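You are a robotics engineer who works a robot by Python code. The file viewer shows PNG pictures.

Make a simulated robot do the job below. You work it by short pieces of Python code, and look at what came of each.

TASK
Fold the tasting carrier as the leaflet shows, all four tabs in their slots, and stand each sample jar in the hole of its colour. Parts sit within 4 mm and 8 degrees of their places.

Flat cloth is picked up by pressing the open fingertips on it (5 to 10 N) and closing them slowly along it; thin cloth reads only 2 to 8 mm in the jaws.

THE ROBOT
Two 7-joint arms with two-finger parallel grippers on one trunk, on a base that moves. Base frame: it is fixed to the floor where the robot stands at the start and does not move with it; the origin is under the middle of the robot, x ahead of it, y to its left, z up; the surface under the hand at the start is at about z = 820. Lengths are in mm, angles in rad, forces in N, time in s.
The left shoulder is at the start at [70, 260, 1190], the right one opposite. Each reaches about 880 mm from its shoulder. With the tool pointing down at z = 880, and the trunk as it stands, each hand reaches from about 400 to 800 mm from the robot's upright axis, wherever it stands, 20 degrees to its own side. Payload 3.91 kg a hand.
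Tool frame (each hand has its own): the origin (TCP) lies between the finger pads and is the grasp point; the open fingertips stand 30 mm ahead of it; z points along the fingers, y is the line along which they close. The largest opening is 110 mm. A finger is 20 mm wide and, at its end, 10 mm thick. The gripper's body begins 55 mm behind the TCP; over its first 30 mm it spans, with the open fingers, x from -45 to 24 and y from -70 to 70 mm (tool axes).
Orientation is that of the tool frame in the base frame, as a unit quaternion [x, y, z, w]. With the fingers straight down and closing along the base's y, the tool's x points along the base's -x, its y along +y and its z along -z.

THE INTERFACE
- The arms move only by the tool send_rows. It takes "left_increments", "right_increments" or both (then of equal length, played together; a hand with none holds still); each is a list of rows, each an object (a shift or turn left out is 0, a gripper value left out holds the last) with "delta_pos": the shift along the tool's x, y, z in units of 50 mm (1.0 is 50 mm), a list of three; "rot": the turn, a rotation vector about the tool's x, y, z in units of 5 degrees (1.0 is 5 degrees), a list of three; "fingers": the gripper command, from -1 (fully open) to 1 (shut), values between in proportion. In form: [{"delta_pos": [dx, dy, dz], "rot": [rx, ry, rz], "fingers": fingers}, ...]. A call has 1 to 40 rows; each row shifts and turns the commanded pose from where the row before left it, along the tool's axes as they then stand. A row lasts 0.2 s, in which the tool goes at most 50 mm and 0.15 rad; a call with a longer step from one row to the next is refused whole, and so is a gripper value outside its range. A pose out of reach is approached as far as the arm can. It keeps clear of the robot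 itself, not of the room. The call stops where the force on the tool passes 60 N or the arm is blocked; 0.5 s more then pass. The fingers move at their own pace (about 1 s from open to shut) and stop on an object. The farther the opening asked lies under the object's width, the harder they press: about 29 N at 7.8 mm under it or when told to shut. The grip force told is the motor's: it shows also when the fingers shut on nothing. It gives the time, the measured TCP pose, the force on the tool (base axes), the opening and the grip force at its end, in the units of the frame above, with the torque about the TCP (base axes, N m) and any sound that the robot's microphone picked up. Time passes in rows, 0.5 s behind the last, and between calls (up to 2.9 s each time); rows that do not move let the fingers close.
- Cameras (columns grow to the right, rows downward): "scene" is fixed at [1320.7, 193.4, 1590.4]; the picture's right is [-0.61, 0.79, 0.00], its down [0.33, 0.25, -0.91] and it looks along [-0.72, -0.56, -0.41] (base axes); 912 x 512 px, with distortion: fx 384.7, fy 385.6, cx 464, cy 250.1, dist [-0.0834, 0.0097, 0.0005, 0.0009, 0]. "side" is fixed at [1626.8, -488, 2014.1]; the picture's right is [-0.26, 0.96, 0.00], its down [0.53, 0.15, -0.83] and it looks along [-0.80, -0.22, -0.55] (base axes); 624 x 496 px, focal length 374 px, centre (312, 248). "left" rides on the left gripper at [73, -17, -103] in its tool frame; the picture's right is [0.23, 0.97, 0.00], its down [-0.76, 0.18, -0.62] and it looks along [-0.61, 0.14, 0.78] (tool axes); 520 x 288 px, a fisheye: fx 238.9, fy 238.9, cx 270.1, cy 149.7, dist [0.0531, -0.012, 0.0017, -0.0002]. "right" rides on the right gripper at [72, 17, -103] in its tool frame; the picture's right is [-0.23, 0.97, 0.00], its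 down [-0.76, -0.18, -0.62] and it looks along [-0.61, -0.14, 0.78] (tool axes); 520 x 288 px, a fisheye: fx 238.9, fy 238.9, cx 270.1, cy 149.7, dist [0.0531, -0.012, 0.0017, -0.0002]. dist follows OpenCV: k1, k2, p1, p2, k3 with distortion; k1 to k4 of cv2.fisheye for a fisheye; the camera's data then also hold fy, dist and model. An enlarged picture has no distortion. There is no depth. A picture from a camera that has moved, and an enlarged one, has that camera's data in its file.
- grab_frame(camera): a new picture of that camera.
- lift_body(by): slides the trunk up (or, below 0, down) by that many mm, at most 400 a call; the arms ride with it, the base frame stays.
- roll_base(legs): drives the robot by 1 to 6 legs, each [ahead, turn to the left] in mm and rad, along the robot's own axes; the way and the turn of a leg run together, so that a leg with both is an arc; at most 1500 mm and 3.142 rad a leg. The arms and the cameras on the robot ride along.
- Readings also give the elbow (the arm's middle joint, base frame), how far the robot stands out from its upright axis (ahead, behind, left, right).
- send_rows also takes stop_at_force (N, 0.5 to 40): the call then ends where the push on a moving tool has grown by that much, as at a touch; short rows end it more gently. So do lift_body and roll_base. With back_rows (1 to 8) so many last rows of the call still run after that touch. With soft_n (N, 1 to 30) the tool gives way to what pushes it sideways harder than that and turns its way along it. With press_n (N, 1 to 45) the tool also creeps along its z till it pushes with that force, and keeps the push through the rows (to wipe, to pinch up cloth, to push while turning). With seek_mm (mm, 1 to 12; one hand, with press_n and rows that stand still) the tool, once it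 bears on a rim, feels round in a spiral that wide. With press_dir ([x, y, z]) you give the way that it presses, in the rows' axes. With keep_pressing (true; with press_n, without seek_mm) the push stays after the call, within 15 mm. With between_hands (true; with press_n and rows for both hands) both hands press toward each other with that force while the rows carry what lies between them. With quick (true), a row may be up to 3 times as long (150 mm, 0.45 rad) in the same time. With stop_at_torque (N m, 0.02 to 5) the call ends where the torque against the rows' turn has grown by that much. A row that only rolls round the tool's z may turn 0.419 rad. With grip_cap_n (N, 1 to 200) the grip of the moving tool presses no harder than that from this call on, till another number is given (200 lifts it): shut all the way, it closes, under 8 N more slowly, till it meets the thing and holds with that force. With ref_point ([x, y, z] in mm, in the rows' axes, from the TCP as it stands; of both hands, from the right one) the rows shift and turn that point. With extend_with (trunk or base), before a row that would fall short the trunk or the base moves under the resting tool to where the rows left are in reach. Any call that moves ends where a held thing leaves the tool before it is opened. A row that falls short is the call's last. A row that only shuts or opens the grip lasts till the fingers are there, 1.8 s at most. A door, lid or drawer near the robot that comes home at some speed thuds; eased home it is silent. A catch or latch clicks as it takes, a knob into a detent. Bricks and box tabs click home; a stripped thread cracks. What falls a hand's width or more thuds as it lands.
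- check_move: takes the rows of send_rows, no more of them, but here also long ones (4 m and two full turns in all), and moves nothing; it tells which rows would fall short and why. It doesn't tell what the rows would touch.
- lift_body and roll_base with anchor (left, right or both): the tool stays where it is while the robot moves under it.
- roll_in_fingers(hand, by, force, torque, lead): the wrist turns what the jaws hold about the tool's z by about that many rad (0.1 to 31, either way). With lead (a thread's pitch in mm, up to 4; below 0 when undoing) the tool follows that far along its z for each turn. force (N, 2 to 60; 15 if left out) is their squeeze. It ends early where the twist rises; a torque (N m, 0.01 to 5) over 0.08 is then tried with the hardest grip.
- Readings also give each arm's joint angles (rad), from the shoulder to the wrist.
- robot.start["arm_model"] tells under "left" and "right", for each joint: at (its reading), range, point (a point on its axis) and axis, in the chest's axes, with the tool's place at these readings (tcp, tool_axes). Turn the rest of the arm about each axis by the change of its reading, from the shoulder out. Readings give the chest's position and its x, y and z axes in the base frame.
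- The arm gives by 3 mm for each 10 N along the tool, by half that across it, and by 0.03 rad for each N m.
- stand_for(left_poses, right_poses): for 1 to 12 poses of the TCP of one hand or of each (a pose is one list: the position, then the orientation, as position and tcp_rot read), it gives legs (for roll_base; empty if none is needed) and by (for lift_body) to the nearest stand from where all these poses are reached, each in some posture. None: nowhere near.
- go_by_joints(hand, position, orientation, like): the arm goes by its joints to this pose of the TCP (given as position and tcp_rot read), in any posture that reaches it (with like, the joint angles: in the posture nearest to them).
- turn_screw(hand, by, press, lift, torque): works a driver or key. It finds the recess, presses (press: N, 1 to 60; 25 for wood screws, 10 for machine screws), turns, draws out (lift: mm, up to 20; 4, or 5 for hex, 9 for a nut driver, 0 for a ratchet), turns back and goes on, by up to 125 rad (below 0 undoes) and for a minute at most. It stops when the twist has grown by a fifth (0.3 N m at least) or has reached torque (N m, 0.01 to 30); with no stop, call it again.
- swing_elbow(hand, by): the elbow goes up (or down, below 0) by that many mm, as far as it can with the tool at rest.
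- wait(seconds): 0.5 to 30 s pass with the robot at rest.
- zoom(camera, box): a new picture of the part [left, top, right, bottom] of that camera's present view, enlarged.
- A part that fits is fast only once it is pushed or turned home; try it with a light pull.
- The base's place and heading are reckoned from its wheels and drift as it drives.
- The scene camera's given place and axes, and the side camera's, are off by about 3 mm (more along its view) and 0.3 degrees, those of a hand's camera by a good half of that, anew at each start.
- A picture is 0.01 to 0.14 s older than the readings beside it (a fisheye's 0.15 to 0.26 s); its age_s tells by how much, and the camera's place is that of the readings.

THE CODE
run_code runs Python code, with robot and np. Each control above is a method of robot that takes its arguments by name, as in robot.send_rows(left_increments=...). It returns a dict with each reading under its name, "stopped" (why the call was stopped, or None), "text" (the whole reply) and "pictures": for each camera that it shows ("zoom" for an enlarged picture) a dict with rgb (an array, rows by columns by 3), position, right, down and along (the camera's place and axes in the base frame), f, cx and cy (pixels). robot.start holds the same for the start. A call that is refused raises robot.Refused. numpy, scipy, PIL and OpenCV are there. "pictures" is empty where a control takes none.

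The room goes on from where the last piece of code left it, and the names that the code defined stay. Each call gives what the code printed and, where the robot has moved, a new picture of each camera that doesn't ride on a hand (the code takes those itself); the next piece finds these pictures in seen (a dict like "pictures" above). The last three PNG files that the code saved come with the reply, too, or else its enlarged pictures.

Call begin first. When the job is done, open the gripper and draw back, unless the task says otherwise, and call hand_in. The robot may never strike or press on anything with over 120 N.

Request:
begin()

```text
The code runs in /workdir/runs/start0.
clock: 0.0
left_position: [315.4, -35.6, 1149.4]
left_tcp_rot: [-0.001, 1.0, 0.0, 0.0]
left_wrist_force: [-0.9, 1.1, 0.9]
left_moment: [0.0, 0.01, 0.0]
left_grip_width: 110.3
left_grasp_force: 0.1
left_joint angles: [2.388, -0.042, -1.597, 2.026, -1.082, 0.686, -2.478]
left_elbow: [329.4, 213.8, 1464.5]
right_position: [354.0, -524.5, 1058.2]
right_tcp_rot: [0.0, 1.0, 0.0, 0.001]
right_wrist_force: [0.2, 0.2, -0.3]
right_moment: [0.01, 0.0, 0.02]
right_grip_width: 110.0
right_grasp_force: 0.0
right_joint angles: [-0.143, 2.032, 0.171, 2.091, -1.34, 0.398, 2.211]
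right_elbow: [124.7, -598.5, 1356.7]
trunk travel left (down, up): [-700.0, 240.0]
robot x, y, heading: [-1.6, 0.4, -0.003]
stands out: [408.0, 284.0, 323.0, 679.0]
chest position: [-0.5, -0.2, 1189.9]
chest axes: [[1.0, 0.0, -0.0001], [0.0, 1.0, 0.0003], [0.0001, -0.0003, 1.0]]
at 0 s; pictures: scene, side
```

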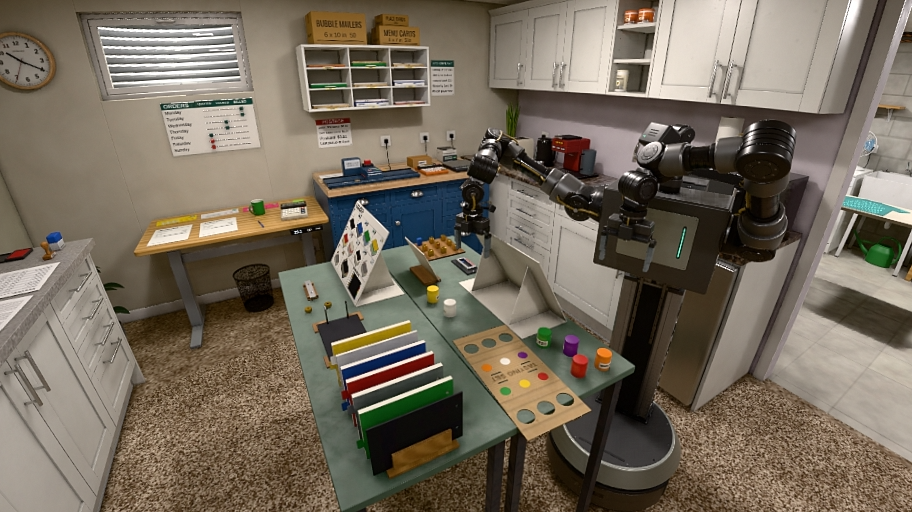

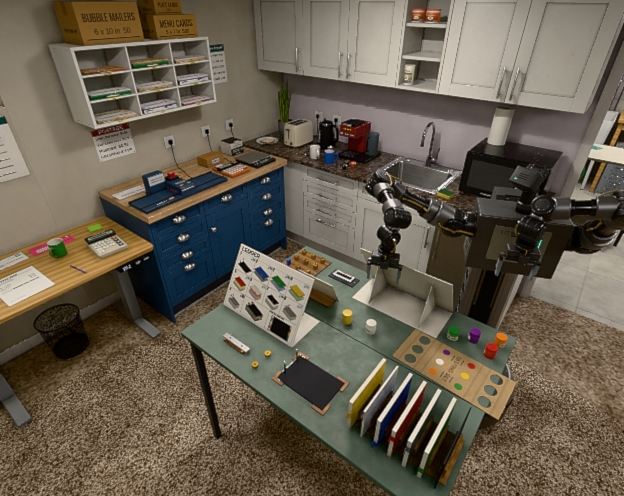

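```python
import cv2, os, time
from PIL import Image
def save(p,name):
    Image.fromarray(np.asarray(p['rgb']).astype('uint8')).save(name)
print(robot.start.keys())
print(robot.start['arm_model'])
r=robot.zoom(camera='scene',box=[420,290,640,450]); save(r['pictures']['zoom'],'a.png')
print({k:v for k,v in r['pictures']['zoom'].items() if k!='rgb'}, r['pictures']['zoom']['rgb'].shape)
r=robot.zoom(camera='side',box=[380,300,540,430]); save(r['pictures']['zoom'],'b.png')
L=robot.grab_frame(camera='left'); R=robot.grab_frame(camera='right')
print({k:v for k,v in L['pictures']['left'].items() if k!='rgb'})
Image.fromarray(np.vstack([L['pictures']['left']['rgb'],R['pictures']['right']['rgb']])).resize((1040,1152)).save('c.png')
```

```text
dict_keys(['stopped', 'text', 'clock', 'left_position', 'left_tcp_rot', 'left_wrist_force', 'left_moment', 'left_grip_width', 'left_grasp_force', 'left_joint angles', 'left_elbow', 'right_position', 'right_tcp_rot', 'right_wrist_force', 'right_moment', 'right_grip_width', 'right_grasp_force', 'right_joint angles', 'right_elbow', 'trunk travel left (down, up)', 'robot x, y, heading', 'stands out', 'chest position', 'chest axes', 'pictures', 'arm_model'])
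{'left': {'at': [2.38726, -0.04119, -1.5975, 2.0258, -1.08228, 0.68522, -2.47872], 'range': [[-1.15192, 2.96706], [-0.40143, 2.56563], [-2.56563, 2.56563], [0.03491, 2.51327], [-1.46608, 1.46608], [-2.00713, 2.00713], [-3.00197, 3.00197]], 'point': [[69.9, 188.1, 0.0], [69.9, 260.5, 0.0], [147.5, 255.8, 82.7], [328.5, 214.0, 274.1], [275.8, -4.8, 209.4], [314.5, -35.0, 149.4], [314.5, -35.0, 94.4]], 'axis': [[0.0, -1.0, 0.0003], [-0.7288, 0.0002, 0.6847], [-0.6841, 0.041, -0.7282], [0.7293, 0.0265, -0.6837], [-0.6107, 0.4757, -0.633], [0.6146, 0.7888, -0.0002], [0.0, 0.0003, 1.0]], 'slides': [False, False, False, False, False, False, False], 'tcp': [314.5, -35.0, -40.6], 'tool_axes': [[-1.0, -0.0009, 0.0], [-0.0009, 1.0, -0.0003], [0.0, -0.0003, -1.0]]}, 'right': {'at': [-0.14382, 2.03226, 0.17069, 2.0916, -1.33971, 0.39724, 2.21186], 'range': [[-1.15192, 2.96706], [-0.40143, 2.56563], [-2.56563, 2.56563], [0.03491, 2.51327], [-1.46608, 1.46608], [-2.00713, 2.00713], [-3.00197, 3.00197]], 'point': [[69.9, -187.5, 0.1], [69.9, -259.8, 0.1], [77.1, -361.5, 50.2], [124.9, -596.3, 167.3], [335.4, -500.6, 130.2], [353.3, -524.7, 58.8], [353.3, -524.7, 3.8]], 'axis': [[0.0, -1.0, 0.0003], [-0.9897, 0.0, 0.1432], [0.0637, -0.8953, 0.4408], [-0.0417, 0.439, 0.8975], [0.5514, -0.739, 0.3871], [0.8015, 0.598, 0.0], [0.0001, -0.0002, -1.0]], 'slides': [False, False, False, False, False, False, False], 'tcp': [353.3, -524.7, -131.2], 'tool_axes': [[-1.0, 0.0, -0.0001], [0.0, 1.0, -0.0002], [0.0001, -0.0002, -1.0]]}}
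{'position': array([1320.7,  193.4, 1590.4]), 'right': array([-0.6099,  0.7925,  0.    ]), 'down': array([ 0.3281,  0.2525, -0.9103]), 'along': array([-0.7214, -0.5552, -0.414 ]), 'f': 1180.3, 'cx': 244.4, 'cy': -122.6, 'age_s': 0.087} (514, 912, 3)
{'position': array([ 241.9,  -52.4, 1252. ]), 'right': array([-0.2281,  0.9736,  0.0018]), 'down': array([0.7624, 0.1775, 0.6223]), 'along': array([ 0.6056,  0.1433, -0.7828]), 'f': 238.9, 'cx': 270.1, 'cy': 149.7, 'fy': 238.9, 'dist': array([ 0.0531, -0.012 ,  0.0017, -0.0002]), 'model': 'fisheye', 'age_s': 0.204}
at 0 s; pictures: a.png, b.png, c.png
```

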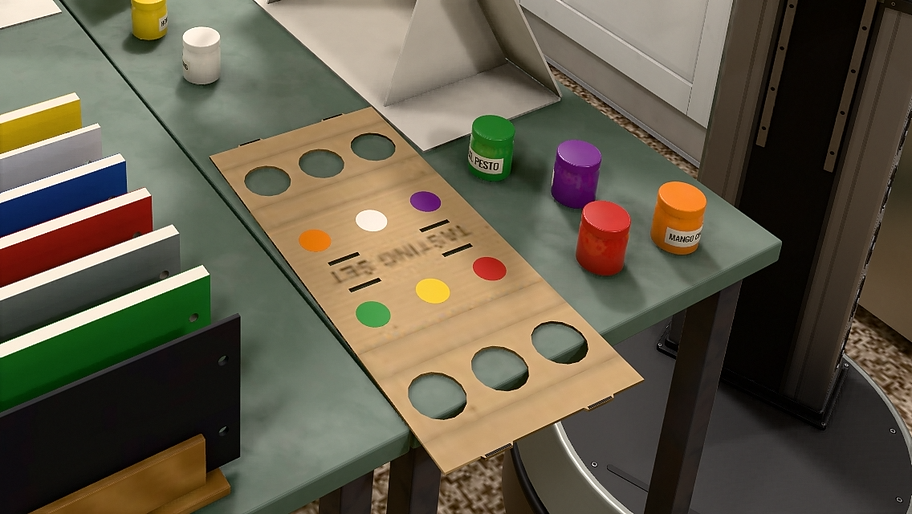

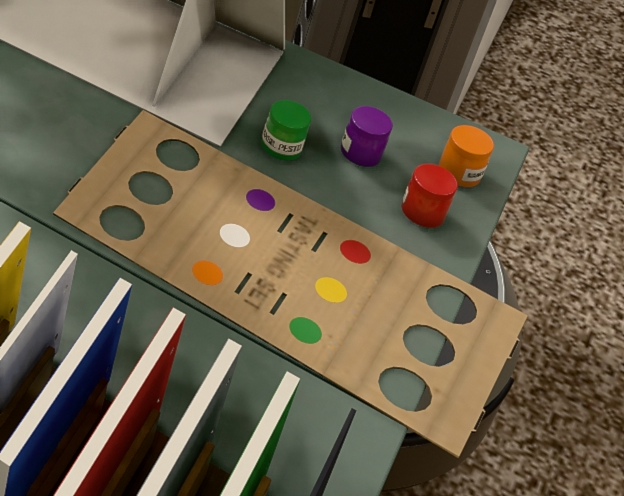

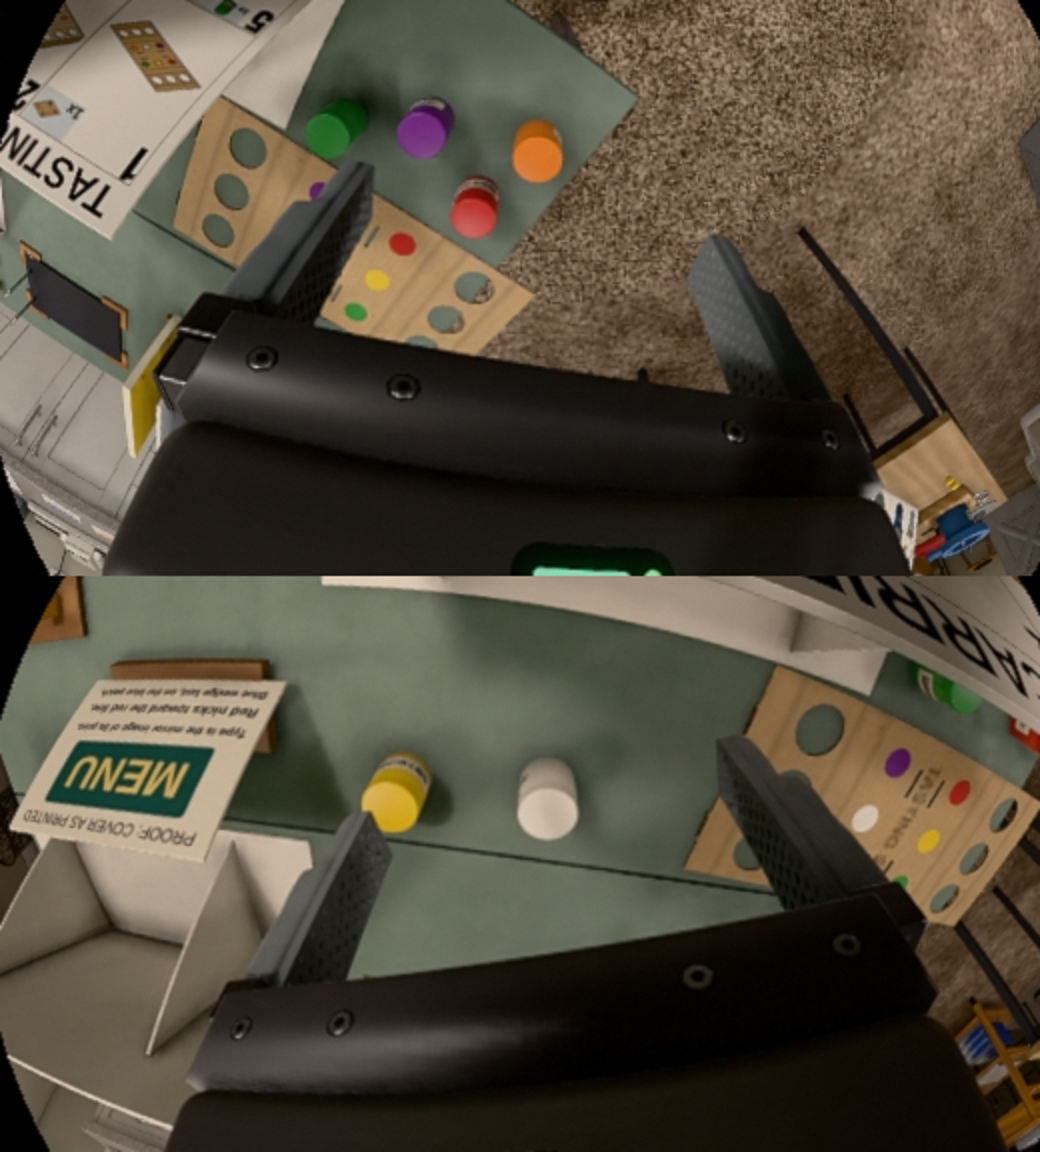

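```python
from scipy.spatial.transform import Rotation as Rot
np.set_printoptions(precision=1,suppress=True)
def ray(p,u,v):
    f=p['f']; fy=p.get('fy',f)
    if p.get('model')=='fisheye':
        K=np.array([[f,0,p['cx']],[0,fy,p['cy']],[0,0,1.]])
        xd=(u-p['cx'])/f; yd=(v-p['cy'])/fy
        td=np.hypot(xd,yd); k=p['dist']; t=td
        for _ in range(20):
            g=t*(1+k[0]*t**2+k[1]*t**4+k[2]*t**6+k[3]*t**8)-td
            t-=g/(1+3*k[0]*t**2+5*k[1]*t**4+7*k[2]*t**6+9*k[3]*t**8)
        s=np.sin(t)/max(td,1e-9)
        d=np.array([xd*s,yd*s,np.cos(t)])
    elif p.get('dist') is not None:
        K=np.array([[f,0,p['cx']],[0,fy,p['cy']],[0,0,1.]])
        q=cv2.undistortPoints(np.array([[[u,v]]],float),K,np.array(p['dist'],float))[0,0]
        d=np.array([q[0],q[1],1])
    else:
        d=np.array([(u-p['cx'])/f,(v-p['cy'])/fy,1])
    w=d[0]*np.array(p['right'])+d[1]*np.array(p['down'])+d[2]*np.array(p['along'])
    return np.array(p['position'],float),w/np.linalg.norm(w)
def onz(p,u,v,z=820):
    o,d=ray(p,u,v); return o+d*(z-o[2])/d[2]
def proj(p,X):
    X=np.array(X,float)-np.array(p['position']); c=np.array([X@p['right'],X@p['down'],X@p['along']])
    f=p['f']; fy=p.get('fy',f)
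    if p.get('model')=='fisheye':
        r=np.hypot(c[0],c[1]); t=np.arctan2(r,c[2]); k=p['dist']
        td=t*(1+k[0]*t**2+k[1]*t**4+k[2]*t**6+k[3]*t**8)
        return np.array([p['cx']+f*td*c[0]/r,p['cy']+fy*td*c[1]/r])
    x,y=c[0]/c[2],c[1]/c[2]
    if p.get('dist') is not None:
        k1,k2,p1,p2,k3=p['dist']; r2=x*x+y*y; s=1+k1*r2+k2*r2**2+k3*r2**3
        x,y=x*s+2*p1*x*y+p2*(r2+2*x*x),y*s+p1*(r2+2*y*y)+2*p2*x*y
    return np.array([p['cx']+f*x,p['cy']+fy*y])
def tri(*obs):
    A=np.zeros((3,3));b=np.zeros(3);rs=[]
    for p,u,v in obs:
        o,d=ray(p,u,v); M=np.eye(3)-np.outer(d,d); A+=M;b+=M@o; rs.append((o,M))
    X=np.linalg.solve(A,b); return X,[round(float(np.linalg.norm(M@(X-o))),1) for o,M in rs]
SC=robot.start['pictures']['scene']; SD=robot.start['pictures']['side']
print({k:v for k,v in SC.items() if k!='rgb'})
za=robot.zoom(camera='scene',box=[420,290,640,450])['pictures']['zoom']
zb=robot.zoom(camera='side',box=[380,300,540,430])['pictures']['zoom']
for n,a,b in [('c1',(209,156),(54,213)),('c2',(371,108),(143,110)),('c3',(644,380),(528,316)),('c4',(443,473),(459,457)),
  ('purple',(425,201),(260,200)),('white',(371,220),(234,235)),('orange',(315,240),(207,272)),('red',(489,268),(355,251)),('yel',(432,291),(331,289)),('green',(373,314),(305,330)),('tablecorner',(781,241),(528,149))]:
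    print(n,tri((za,*a),(zb,*b)),onz(za,*a),onz(zb,*b))
z1=robot.zoom(camera='scene',box=[400,200,620,360])['pictures']['zoom'];save(z1,'a.png')
z2=robot.zoom(camera='side',box=[320,230,480,360])['pictures']['zoom'];save(z2,'b.png')
```

```text
{'position': array([1320.7,  193.4, 1590.4]), 'right': array([-0.6,  0.8,  0. ]), 'down': array([ 0.3,  0.3, -0.9]), 'along': array([-0.7, -0.6, -0.4]), 'f': 384.7, 'cx': 464.0, 'cy': 250.1, 'fy': 385.6, 'dist': array([-0.1,  0. ,  0. ,  0. ,  0. ]), 'model': 'radial', 'age_s': 0.087}
c1 (array([ 555.2, -444. ,  817.2]), [2.7, 2.7]) [ 554.2 -442.9  820. ] [ 561.3 -444.4  820. ]
c2 (array([ 374.3, -358.7,  813.1]), [1.8, 1.8]) [ 380.  -354.4  820. ] [ 384.1 -359.9  820. ]
c3 (array([559. ,  19.6, 813.2]), [1.7, 1.7]) [563.2  21.  820. ] [567.3  16.  820. ]
c4 (array([738.6, -67.5, 815.5]), [1.8, 1.8]) [739.9 -66.3 820. ] [744.2 -69.5 820. ]
purple (array([ 477.1, -232.3,  814.7]), [2.5, 2.5]) [ 479.3 -230.   820. ] [ 485.5 -234.1  820. ]
white (array([ 533.2, -259.8,  814.8]), [2.3, 2.3]) [ 535.1 -257.4  820. ] [ 541.  -261.3  820. ]
orange (array([ 589.2, -286.8,  814.9]), [2.3, 2.3]) [ 590.9 -284.4  820. ] [ 596.6 -288.1  820. ]
red (array([ 522. , -139.5,  814.9]), [2.0, 2.0]) [ 524.5 -137.7  820. ] [ 529.3 -141.6  820. ]
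yel (array([ 578.8, -166.7,  815.1]), [1.5, 1.5]) [ 581.4 -164.8  820. ] [ 585.  -168.4  820. ]
green (array([ 634.7, -194.1,  814.6]), [2.1, 2.1]) [ 636.7 -191.9  820. ] [ 641.9 -195.9  820. ]
tablecorner (array([314.5,  61.2, 808.1]), [3.1, 3.1]) [324.9  63.5 820. ] [331.8  54.1 820. ]
at 0 s; pictures: a.png, b.png
```

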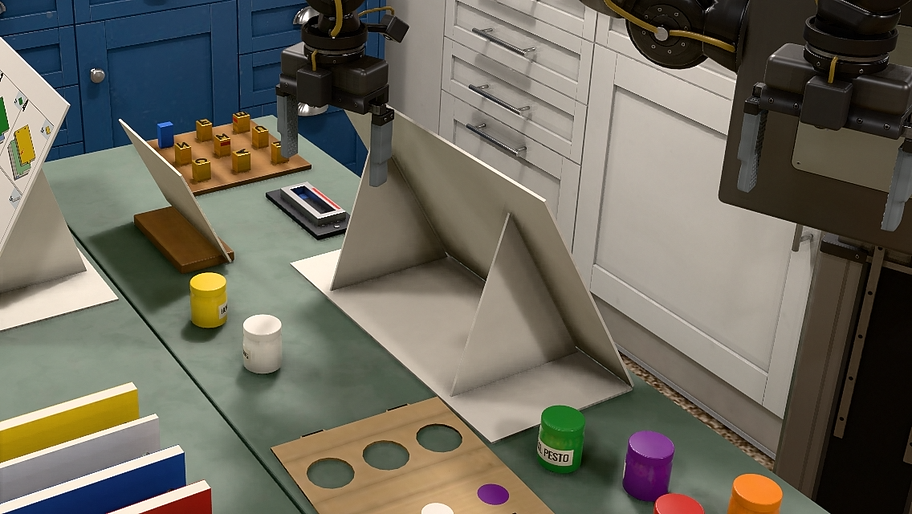

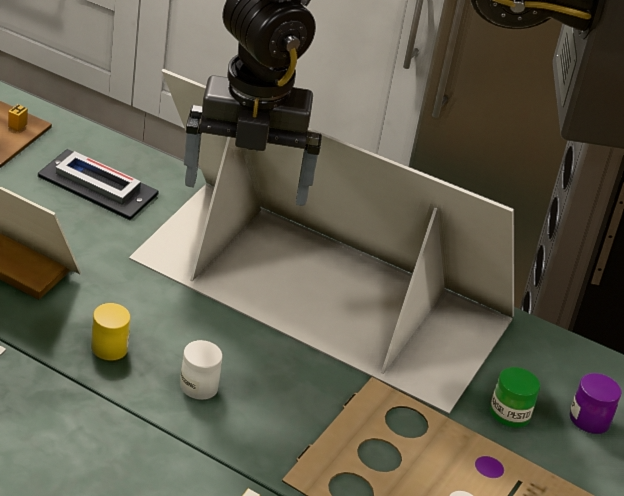

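```python
for n,a,b in [('top near',(544,199),(514,209)),('bot near',(632,387),(513,317)),('base near',(491,442),(449,411)),('base far',(291,263),(130,258)),('green top',(562,418),(517,383)),('purple top',(650,444),(597,389)),('yellow top',(208,282),(111,316)),('white top',(262,325),(202,355))]:
    print(n,tri((z1,*a),(z2,*b)))
o,d=ray(z2,163,69); print(o+d*(1040-o[2])/d[2])
for n,a,b in [('red top',(605,215),(432,180)),('orange top',(682,197),(470,141))]:
    print(n,tri((za,*a),(zb,*b)))
print(robot.start['text'])
```

```text
top near (array([ 373. , -255.8, 1082.6]), [2.1, 2.1])
bot near (array([ 231.3, -199. ,  816.2]), [1.7, 1.7])
base near (array([ 406.9, -273.6,  814.7]), [1.4, 1.4])
base far (array([ 243.9, -663.4,  815.6]), [3.6, 3.6])
green top (array([ 388.5, -208.9,  860.8]), [3.5, 3.5])
purple top (array([ 372.9, -124.1,  859.4]), [3.7, 3.7])
yellow top (array([ 406. , -659.7,  863.7]), [3.1, 3.1])
white top (array([ 440. , -549.3,  863.3]), [3.4, 3.4])
[ 148.1 -654.1 1040. ]
red top (array([444.1, -67.1, 860.2]), [3.1, 3.1])
orange top (array([373.8, -20.4, 858.6]), [2.8, 2.8])
clock: 0.0
left_position: [315.4, -35.6, 1149.4]
left_tcp_rot: [-0.001, 1.0, 0.0, 0.0]
left_wrist_force: [-0.9, 1.1, 0.9]
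left_moment: [0.0, 0.01, 0.0]
left_grip_width: 110.3
left_grasp_force: 0.1
left_joint angles: [2.388, -0.042, -1.597, 2.026, -1.082, 0.686, -2.478]
left_elbow: [329.4, 213.8, 1464.5]
right_position: [354.0, -524.5, 1058.2]
right_tcp_rot: [0.0, 1.0, 0.0, 0.001]
right_wrist_force: [0.2, 0.2, -0.3]
right_moment: [0.01, 0.0, 0.02]
right_grip_width: 110.0
right_grasp_force: 0.0
right_joint angles: [-0.143, 2.032, 0.171, 2.091, -1.34, 0.398, 2.211]
right_elbow: [124.7, -598.5, 1356.7]
trunk travel left (down, up): [-700.0, 240.0]
robot x, y, heading: [-1.6, 0.4, -0.003]
stands out: [408.0, 284.0, 323.0, 679.0]
chest position: [-0.5, -0.2, 1189.9]
chest axes: [[1.0, 0.0, -0.0001], [0.0, 1.0, 0.0003], [0.0001, -0.0003, 1.0]]
at 0 s; pictures: none, as the robot has not moved
```

```python
for n,u,v in [('fridge bl',648,378),('fridge br',690,408),('end',770,365),('leg',585,512)]:
    print(n,onz(SC,u,v,0))
z3=robot.zoom(camera='scene',box=[480,280,880,512])['pictures']['zoom'];save(z3,'a.png')
z4=robot.zoom(camera='side',box=[380,120,624,330])['pictures']['zoom'];save(z4,'b.png')
```

```text
fridge bl [-676.    18.4    0. ]
fridge br [-571.   269.1    0. ]
end [-1245.9   633.9     0. ]
leg [289.5  21.9   0. ]
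at 0 s; pictures: a.png, b.png
```

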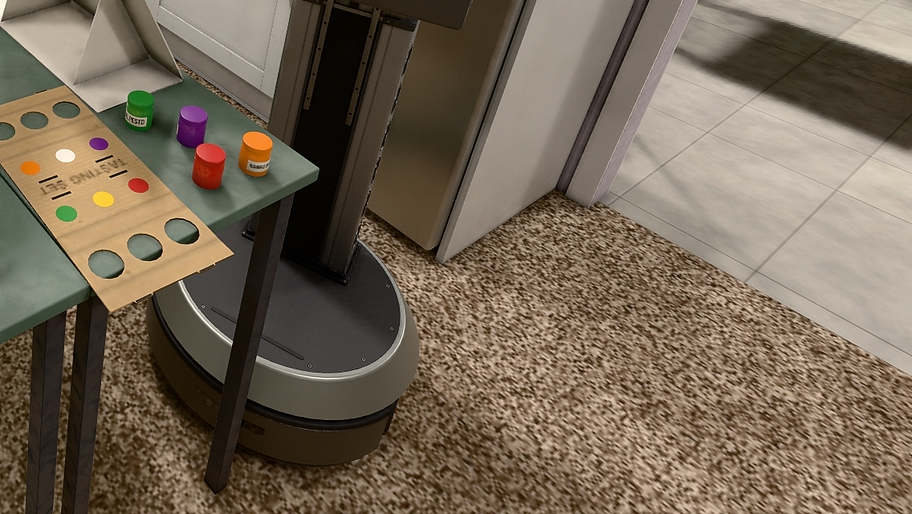

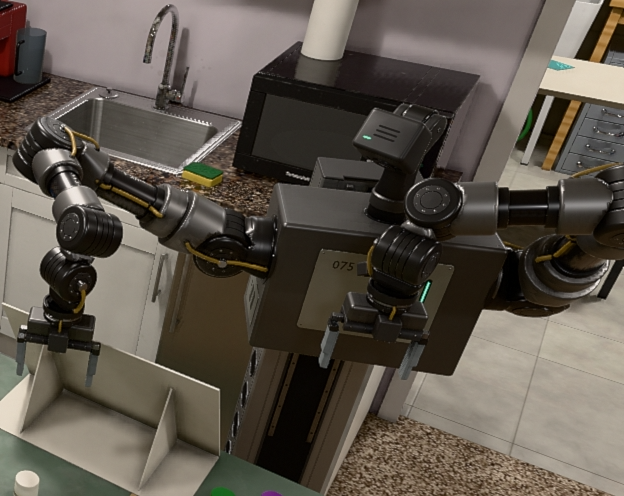

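```python
S=dict(robot.start)
def upd(r,show=True):
    global S
    S.update({k:v for k,v in r.items() if k not in('pictures',)})
    if show: brief(r)
    return r
def brief(r):
    print('t',r.get('clock'),'stopped:',r.get('stopped'))
    for h in('left','right'):
        if h+'_position' in r:
            print(' ',h,np.array(r[h+'_position']),np.round(r[h+'_tcp_rot'],3).tolist(),'F',np.array(r[h+'_wrist_force']),'w',r[h+'_grip_width'],'g',r[h+'_grasp_force'],'elb',np.array(r[h+'_elbow']))
r=upd(robot.lift_body(by=150))
print(r['text'])
r=upd(robot.roll_base(legs=[[-170,0],[0,-0.42]]))
print(r['text'])
```

```text
t 2.5 stopped: None
  left [ 314.3  -37.  1297.7] [0.0, 1.0, 0.0, 0.0] F [-0.6  0.1  0.5] w 110.3 g 0.1 elb [ 327.8  213.  1614.7]
  right [ 352.8 -525.6 1207.3] [0.0, 1.0, 0.001, 0.001] F [ 0.3 -0.5  1.1] w 110.0 g 0.1 elb [ 123.5 -595.2 1507.5]
clock: 2.5
left_position: [314.3, -37.0, 1297.7]
left_tcp_rot: [0.0, 1.0, 0.0, 0.0]
left_wrist_force: [-0.6, 0.1, 0.5]
left_moment: [0.03, -0.05, 0.0]
left_grip_width: 110.3
left_grasp_force: 0.1
left_joint angles: [2.389, -0.042, -1.599, 2.023, -1.08, 0.688, -2.48]
left_elbow: [327.8, 213.0, 1614.7]
right_position: [352.8, -525.6, 1207.3]
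right_tcp_rot: [0.0, 1.0, 0.001, 0.001]
right_wrist_force: [0.3, -0.5, 1.1]
right_moment: [0.0, 0.02, 0.0]
right_grip_width: 110.0
right_grasp_force: 0.1
right_joint angles: [-0.141, 2.032, 0.169, 2.093, -1.342, 0.398, 2.211]
right_elbow: [123.5, -595.2, 1507.5]
trunk travel left (down, up): [-850.0, 90.0]
robot x, y, heading: [-1.6, 0.4, -0.003]
stands out: [408.0, 284.0, 323.0, 680.0]
chest position: [-0.6, 0.1, 1338.2]
chest axes: [[1.0, 0.0, -0.0004], [0.0, 1.0, 0.0006], [0.0004, -0.0006, 1.0]]
t 5.7 stopped: None
  left [ 104.7 -160.5 1299.6] [0.205, 0.979, 0.001, 0.0] F [-0.1  0.   0. ] w 110.3 g 0.0 elb [ 220.1   64.2 1613.1]
  right [ -56.1 -624.  1208.4] [0.205, 0.979, 0.001, 0.001] F [-0.2 -1.   0.5] w 110.0 g 0.1 elb [-293.4 -597.2 1505.9]
clock: 5.7
left_position: [104.7, -160.5, 1299.6]
left_tcp_rot: [0.205, 0.979, 0.001, 0.0]
left_wrist_force: [-0.1, 0.0, 0.0]
left_moment: [0.0, -0.03, -0.04]
left_grip_width: 110.3
left_grasp_force: 0.0
left_joint angles: [2.391, -0.042, -1.599, 2.023, -1.082, 0.689, -2.48]
left_elbow: [220.1, 64.2, 1613.1]
right_position: [-56.1, -624.0, 1208.4]
right_tcp_rot: [0.205, 0.979, 0.001, 0.001]
right_wrist_force: [-0.2, -1.0, 0.5]
right_moment: [0.03, -0.01, 0.0]
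right_grip_width: 110.0
right_grasp_force: 0.1
right_joint angles: [-0.141, 2.033, 0.171, 2.091, -1.342, 0.401, 2.21]
right_elbow: [-293.4, -597.2, 1505.9]
trunk travel left (down, up): [-849.0, 91.0]
robot x, y, heading: [-164.0, -0.1, -0.417]
stands out: [406.0, 284.0, 323.0, 681.0]
chest position: [-168.8, -1.4, 1338.4]
chest axes: [[0.9156, -0.4021, 0.0007], [0.4021, 0.9156, 0.0013], [-0.0011, -0.0009, 1.0]]
at 6 s; pictures: scene, side
```

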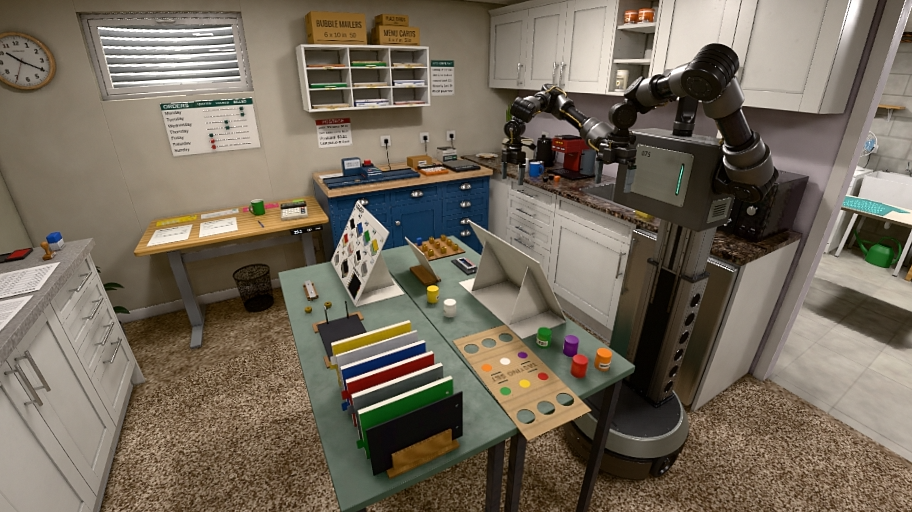

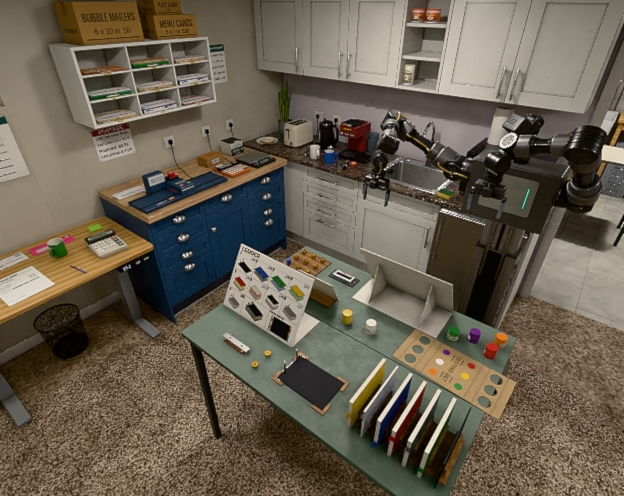

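```python
HD=-0.417
RW=Rot.from_euler('z',HD)
def W(a,l,z): return RW.apply([a,l,z])
def toW(p): return RW.inv().apply(np.array(p,float))
DOWN=Rot.from_quat([0,1,0,0])
def ori(yaw=0,pitch=0,roll=0,F=None):
    # base: fingers down, closing along l. yaw about up; pitch>0 tips fingers toward +a; roll>0 tips fingers toward +l (both applied after yaw, in frame axes)
    F=RW if F is None else F
    return F*Rot.from_euler('x',roll,degrees=True)*Rot.from_euler('y',-pitch,degrees=True)*Rot.from_euler('z',yaw,degrees=True)*DOWN
def pose(h): return np.array(S[h+'_position'],float),Rot.from_quat(S[h+'_tcp_rot'])
def mkrows(p0,R0,wps,step=30,astep=6.5,n=None):
    rows=[];p=np.array(p0,float);R=R0
    for w in wps:
        p1,R1=np.array(w[0],float),w[1]; g=w[2] if len(w)>2 else None
        rv=(R.inv()*R1).as_rotvec()
        k=max(1,int(np.ceil(max(np.linalg.norm(p1-p)/step,np.degrees(np.linalg.norm(rv))/astep)-1e-6))) if n is None else n
        d=(p1-p)/k
        for i in range(k):
            row={'delta_pos':(R.inv().apply(d)/50).tolist(),'rot':(np.degrees(rv/k)/5).tolist()}
            if g is not None: row['fingers']=g
            rows.append(row); R=R*Rot.from_rotvec(rv/k)
        p=p1
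    return rows
def chk(h,wps,**k):
    rows=mkrows(*pose(h),wps,**k)
    return robot.check_move(**{h+'_increments':rows[:40]})
def mv(h,wps,step=30,astep=6.5,show=True,**kw):
    rows=mkrows(*pose(h),wps,step,astep)
    while rows:
        r=upd(robot.send_rows(**{h+'_increments':rows[:40]},**kw),False); rows=rows[40:]
        if r['stopped']: break
    if show:
        p,R=pose(h)
        print(h,'t',r['clock'],'stop:',r['stopped'],'W',toW(p),'err',toW(p-np.array(wps[-1][0])),'aerr %.1f'%np.degrees((R.inv()*wps[-1][1]).magnitude()),'F',toW(r[h+'_wrist_force']),'w',r[h+'_grip_width'],'g',r[h+'_grasp_force'],'elb',toW(r[h+'_elbow']))
        ex=[l for l in r['text'].split('\n') if not l.startswith(('left_','right_','clock','trunk tr','robot x','stands','chest'))]
        if ex: print('   ',ex)
    return r
print(toW(pose('right')[0]),toW(pose('left')[0]))
tgt=[(W(225,-300,1140),ori(0,25))]
print(chk('right',tgt)['text'])
```

```text
[ 201.4 -593.2 1208.4] [ 160.7 -104.3 1299.6]
right hand would fall short: row 6, 7, 8, 9, 10, 11 (row 6: joint 2, 4 at its end (1 is at the shoulder); short by 14.0 mm and 0.017 rad; the last pose is in reach with the trunk moved by -200.0 mm; with extend_with the robot looks for a place from which the rows are in reach)
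at 6 s; pictures: scene, side
```

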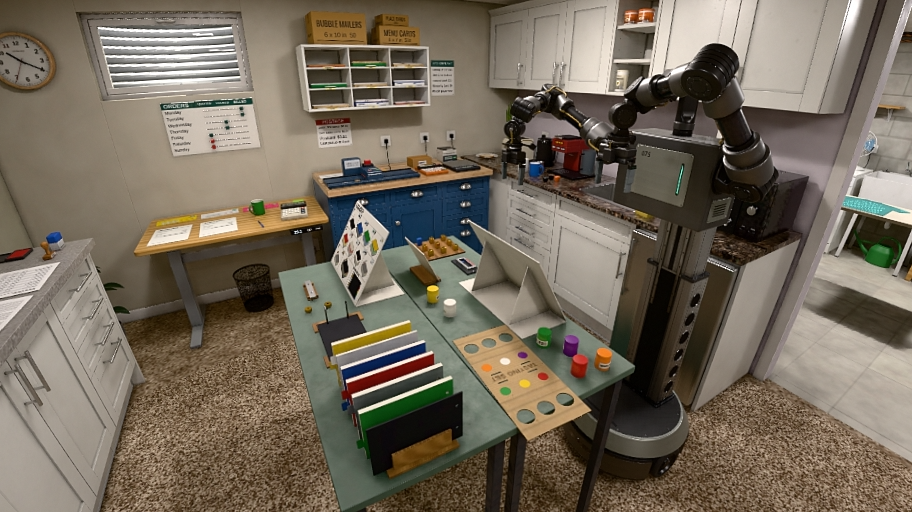

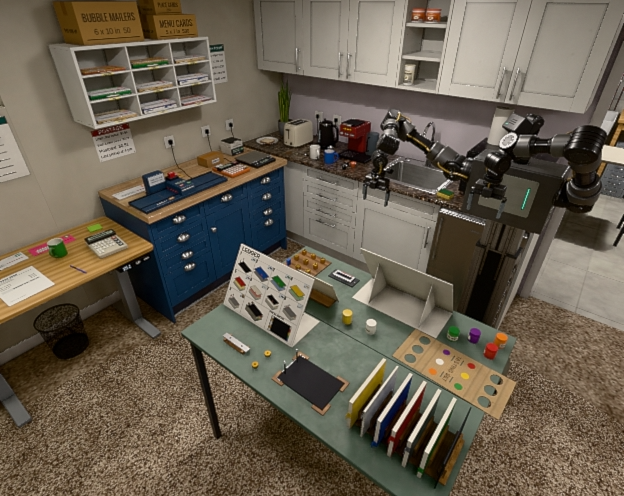

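```python
def grab(c): return robot.grab_frame(camera=c)['pictures'][c]
def zm(c,box): return robot.zoom(camera=c,box=[int(b) for b in box])['pictures']['zoom']
def sv(p,name,rot=False,s=1):
    im=Image.fromarray(np.asarray(p['rgb']).astype('uint8'))
    if rot: im=im.rotate(180)
    if s!=1: im=im.resize((int(im.width*s),int(im.height*s)),Image.LANCZOS)
    im.save(name)
L=grab('left');R=grab('right')
Image.fromarray(np.vstack([L['rgb'],R['rgb']])).resize((1040,1152)).save('c.png')
```

```text
at 6 s; pictures: c.png
```

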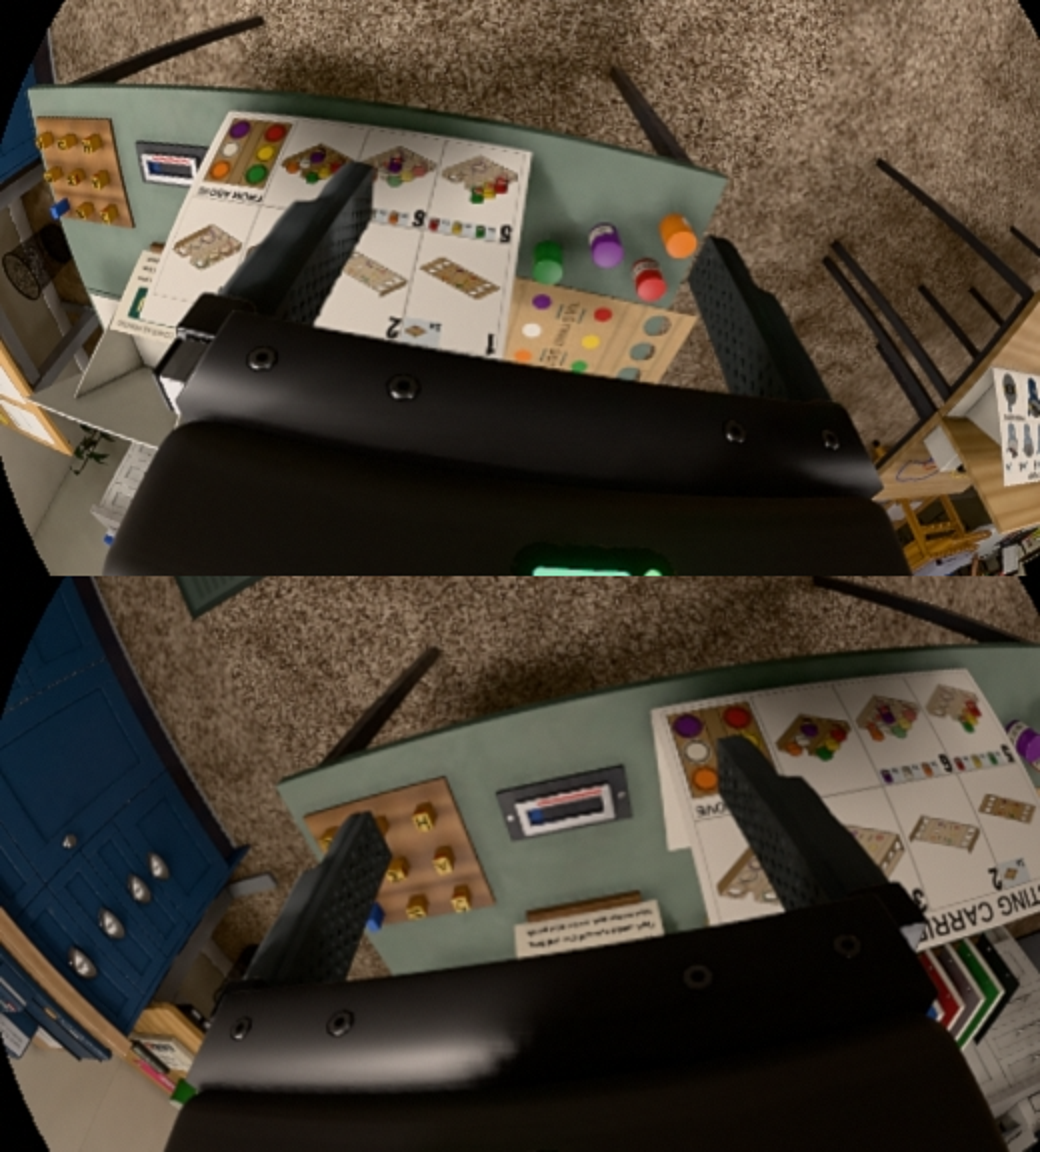

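```python
for a,l,z,yaw,pit in [(260,-450,1150,25,18),(260,-400,1150,15,18),(280,-340,1170,0,15),(240,-480,1150,30,20)]:
    Rr=RW*Rot.from_euler('z',yaw,degrees=True)*Rot.from_euler('y',-pit,degrees=True)*DOWN
    print(a,l,z,chk('right',[(W(a,l,z),Rr)])['text'])
```

```text
260 -450 1150 every row is in reach
260 -400 1150 every row is in reach
280 -340 1170 right hand would fall short: row 8, 9 (row 8: joint 2, 7 at its end (1 is at the shoulder); short by 17.0 mm and 0.017 rad; the last pose is in reach with the trunk moved by -200.0 mm; with extend_with the robot looks for a place from which the rows are in reach)
240 -480 1150 every row is in reach
at 6 s; pictures: scene, side
```

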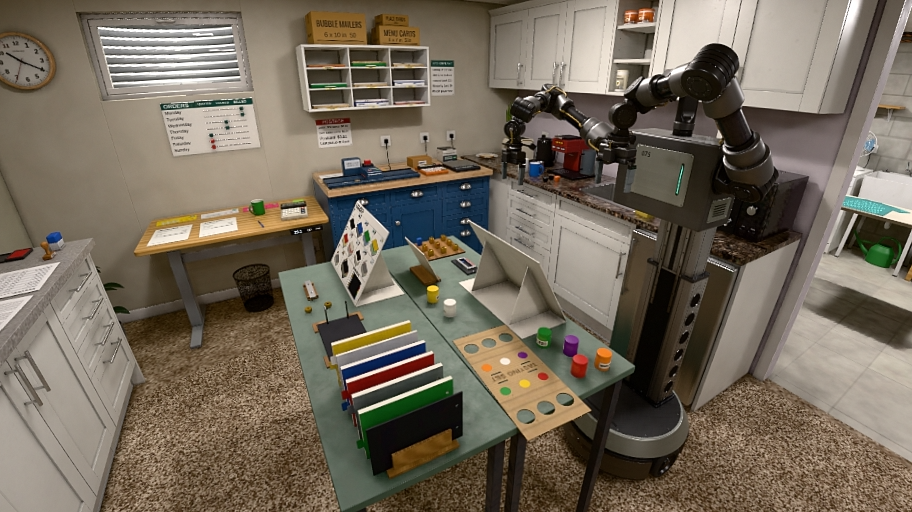

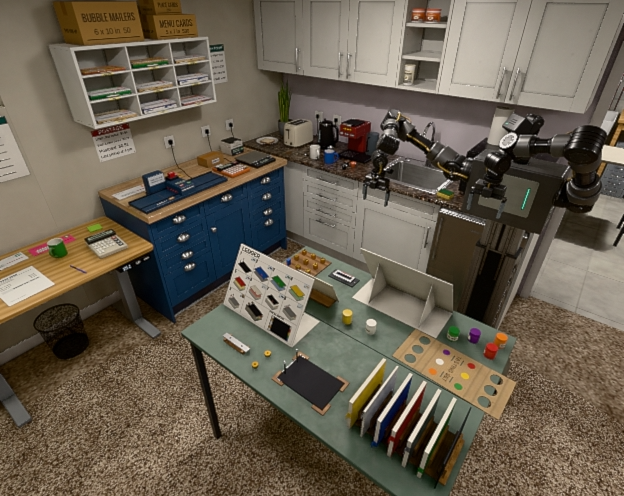

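```python
Rr=RW*Rot.from_euler('z',15,degrees=True)*Rot.from_euler('y',-20,degrees=True)*DOWN
mv('right',[(W(260,-400,1150),Rr)])
R=grab('right'); sv(R,'c.png',True,2)
```

```text
right t 7.8 stop: None W [ 260.8 -396.9 1148. ] err [ 0.8  3.1 -2. ] aerr 0.3 F [ 0.  -0.5  0.3] w 110.0 g 0.1 elb [  98.4 -599.4 1532.7]
    ["right joints allow a turn about the tool's z of: [0.349, -5.585]"]
at 8 s; pictures: scene, side, c.png
```

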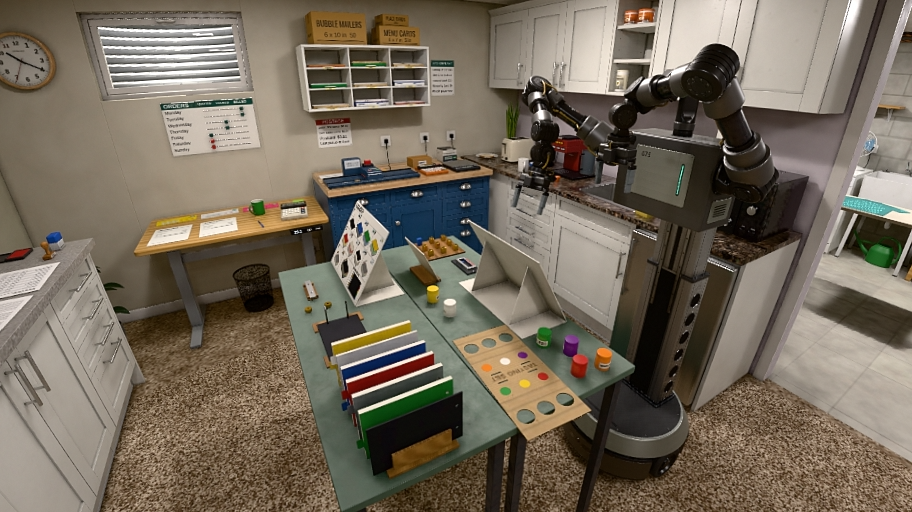

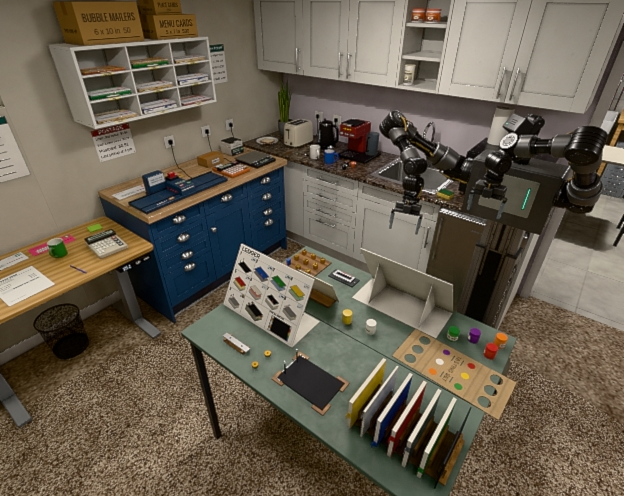

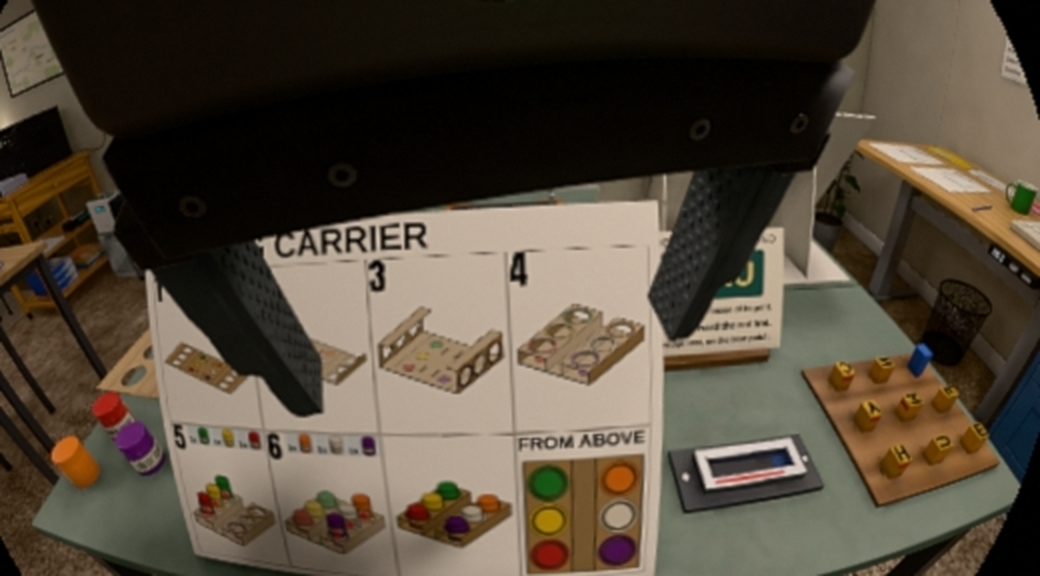

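```python
def box180(x0,y0,x1,y1): return [520-x1/2,288-y1/2,520-x0/2,288-y0/2]
sv(zm('right',box180(360,250,660,430)),'a.png',True,2)
sv(zm('right',box180(160,420,420,576)),'b.png',True,2)
sv(zm('right',box180(390,420,670,576)),'c.png',True,2)
```

```text
at 8 s; pictures: a.png, b.png, c.png
```

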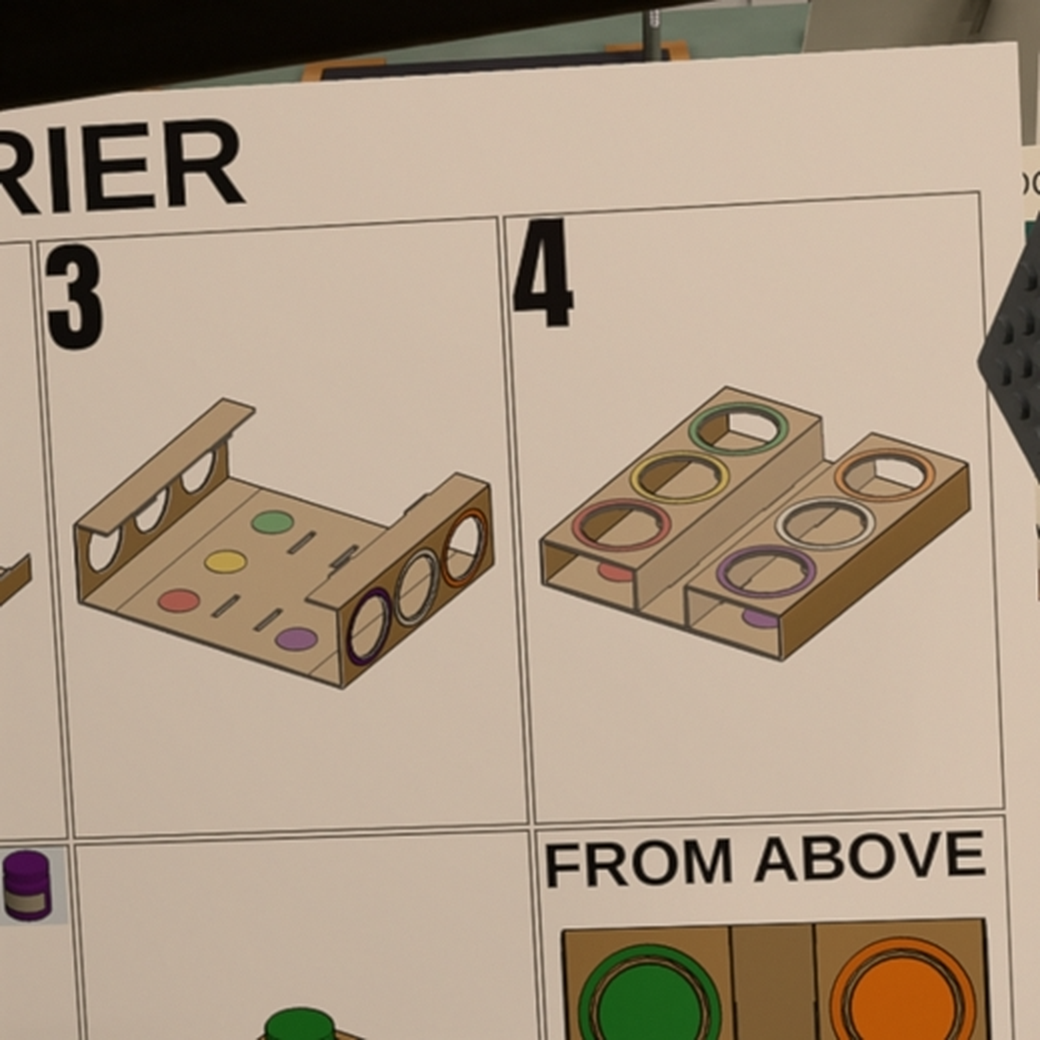

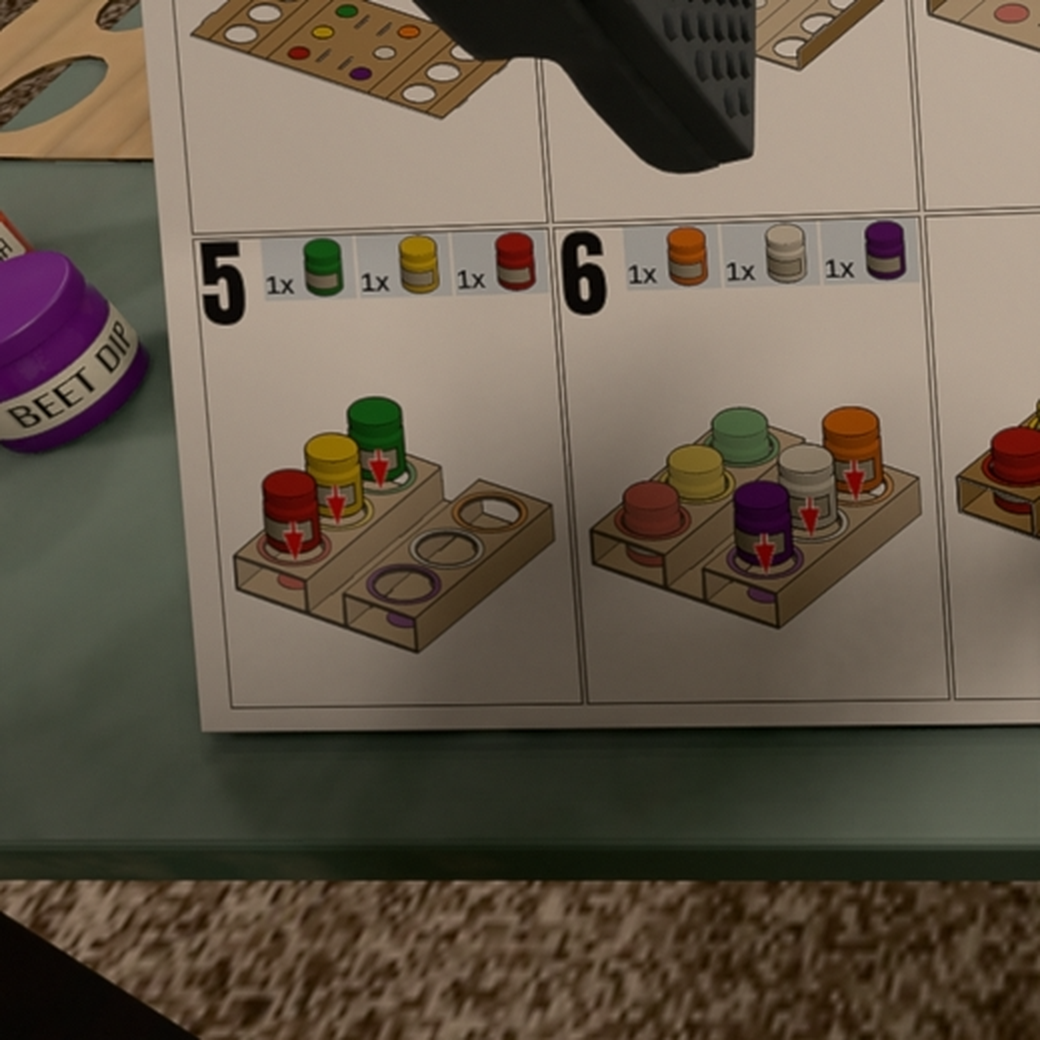

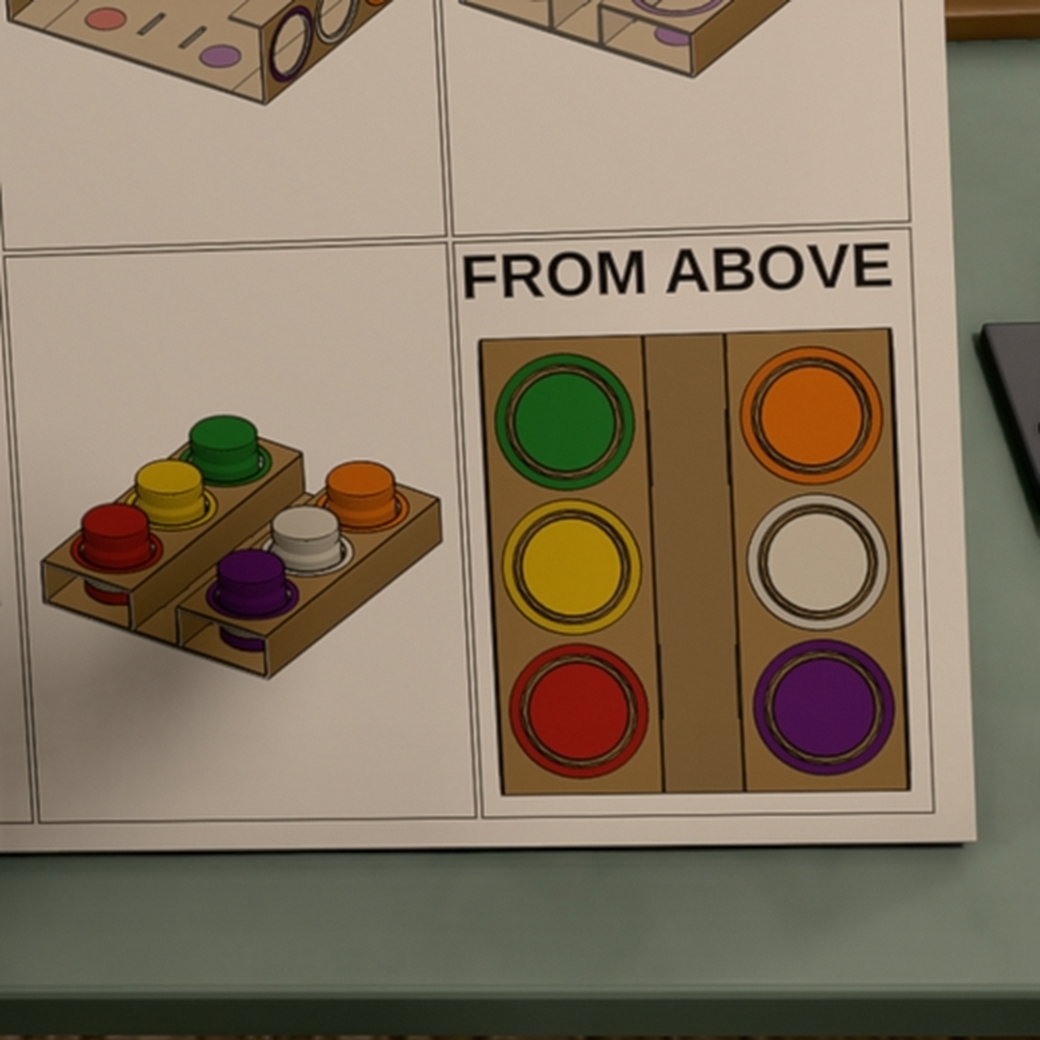

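```python
def grip(h,g,**kw):
    r=upd(robot.send_rows(**{h+'_increments':[{'fingers':g}]},**kw),False)
    print(h,'grip w',r[h+'_grip_width'],'g',r[h+'_grasp_force'],'F',toW(r[h+'_wrist_force']),r['stopped']); return r
grip('right',1)
sv(zm('right',box180(140,230,400,440)),'a.png',True,2)
```

```text
right grip w 0.4 g 22.6 F [-0.6  0.5  0. ] None
at 9 s; pictures: scene, side, a.png
```

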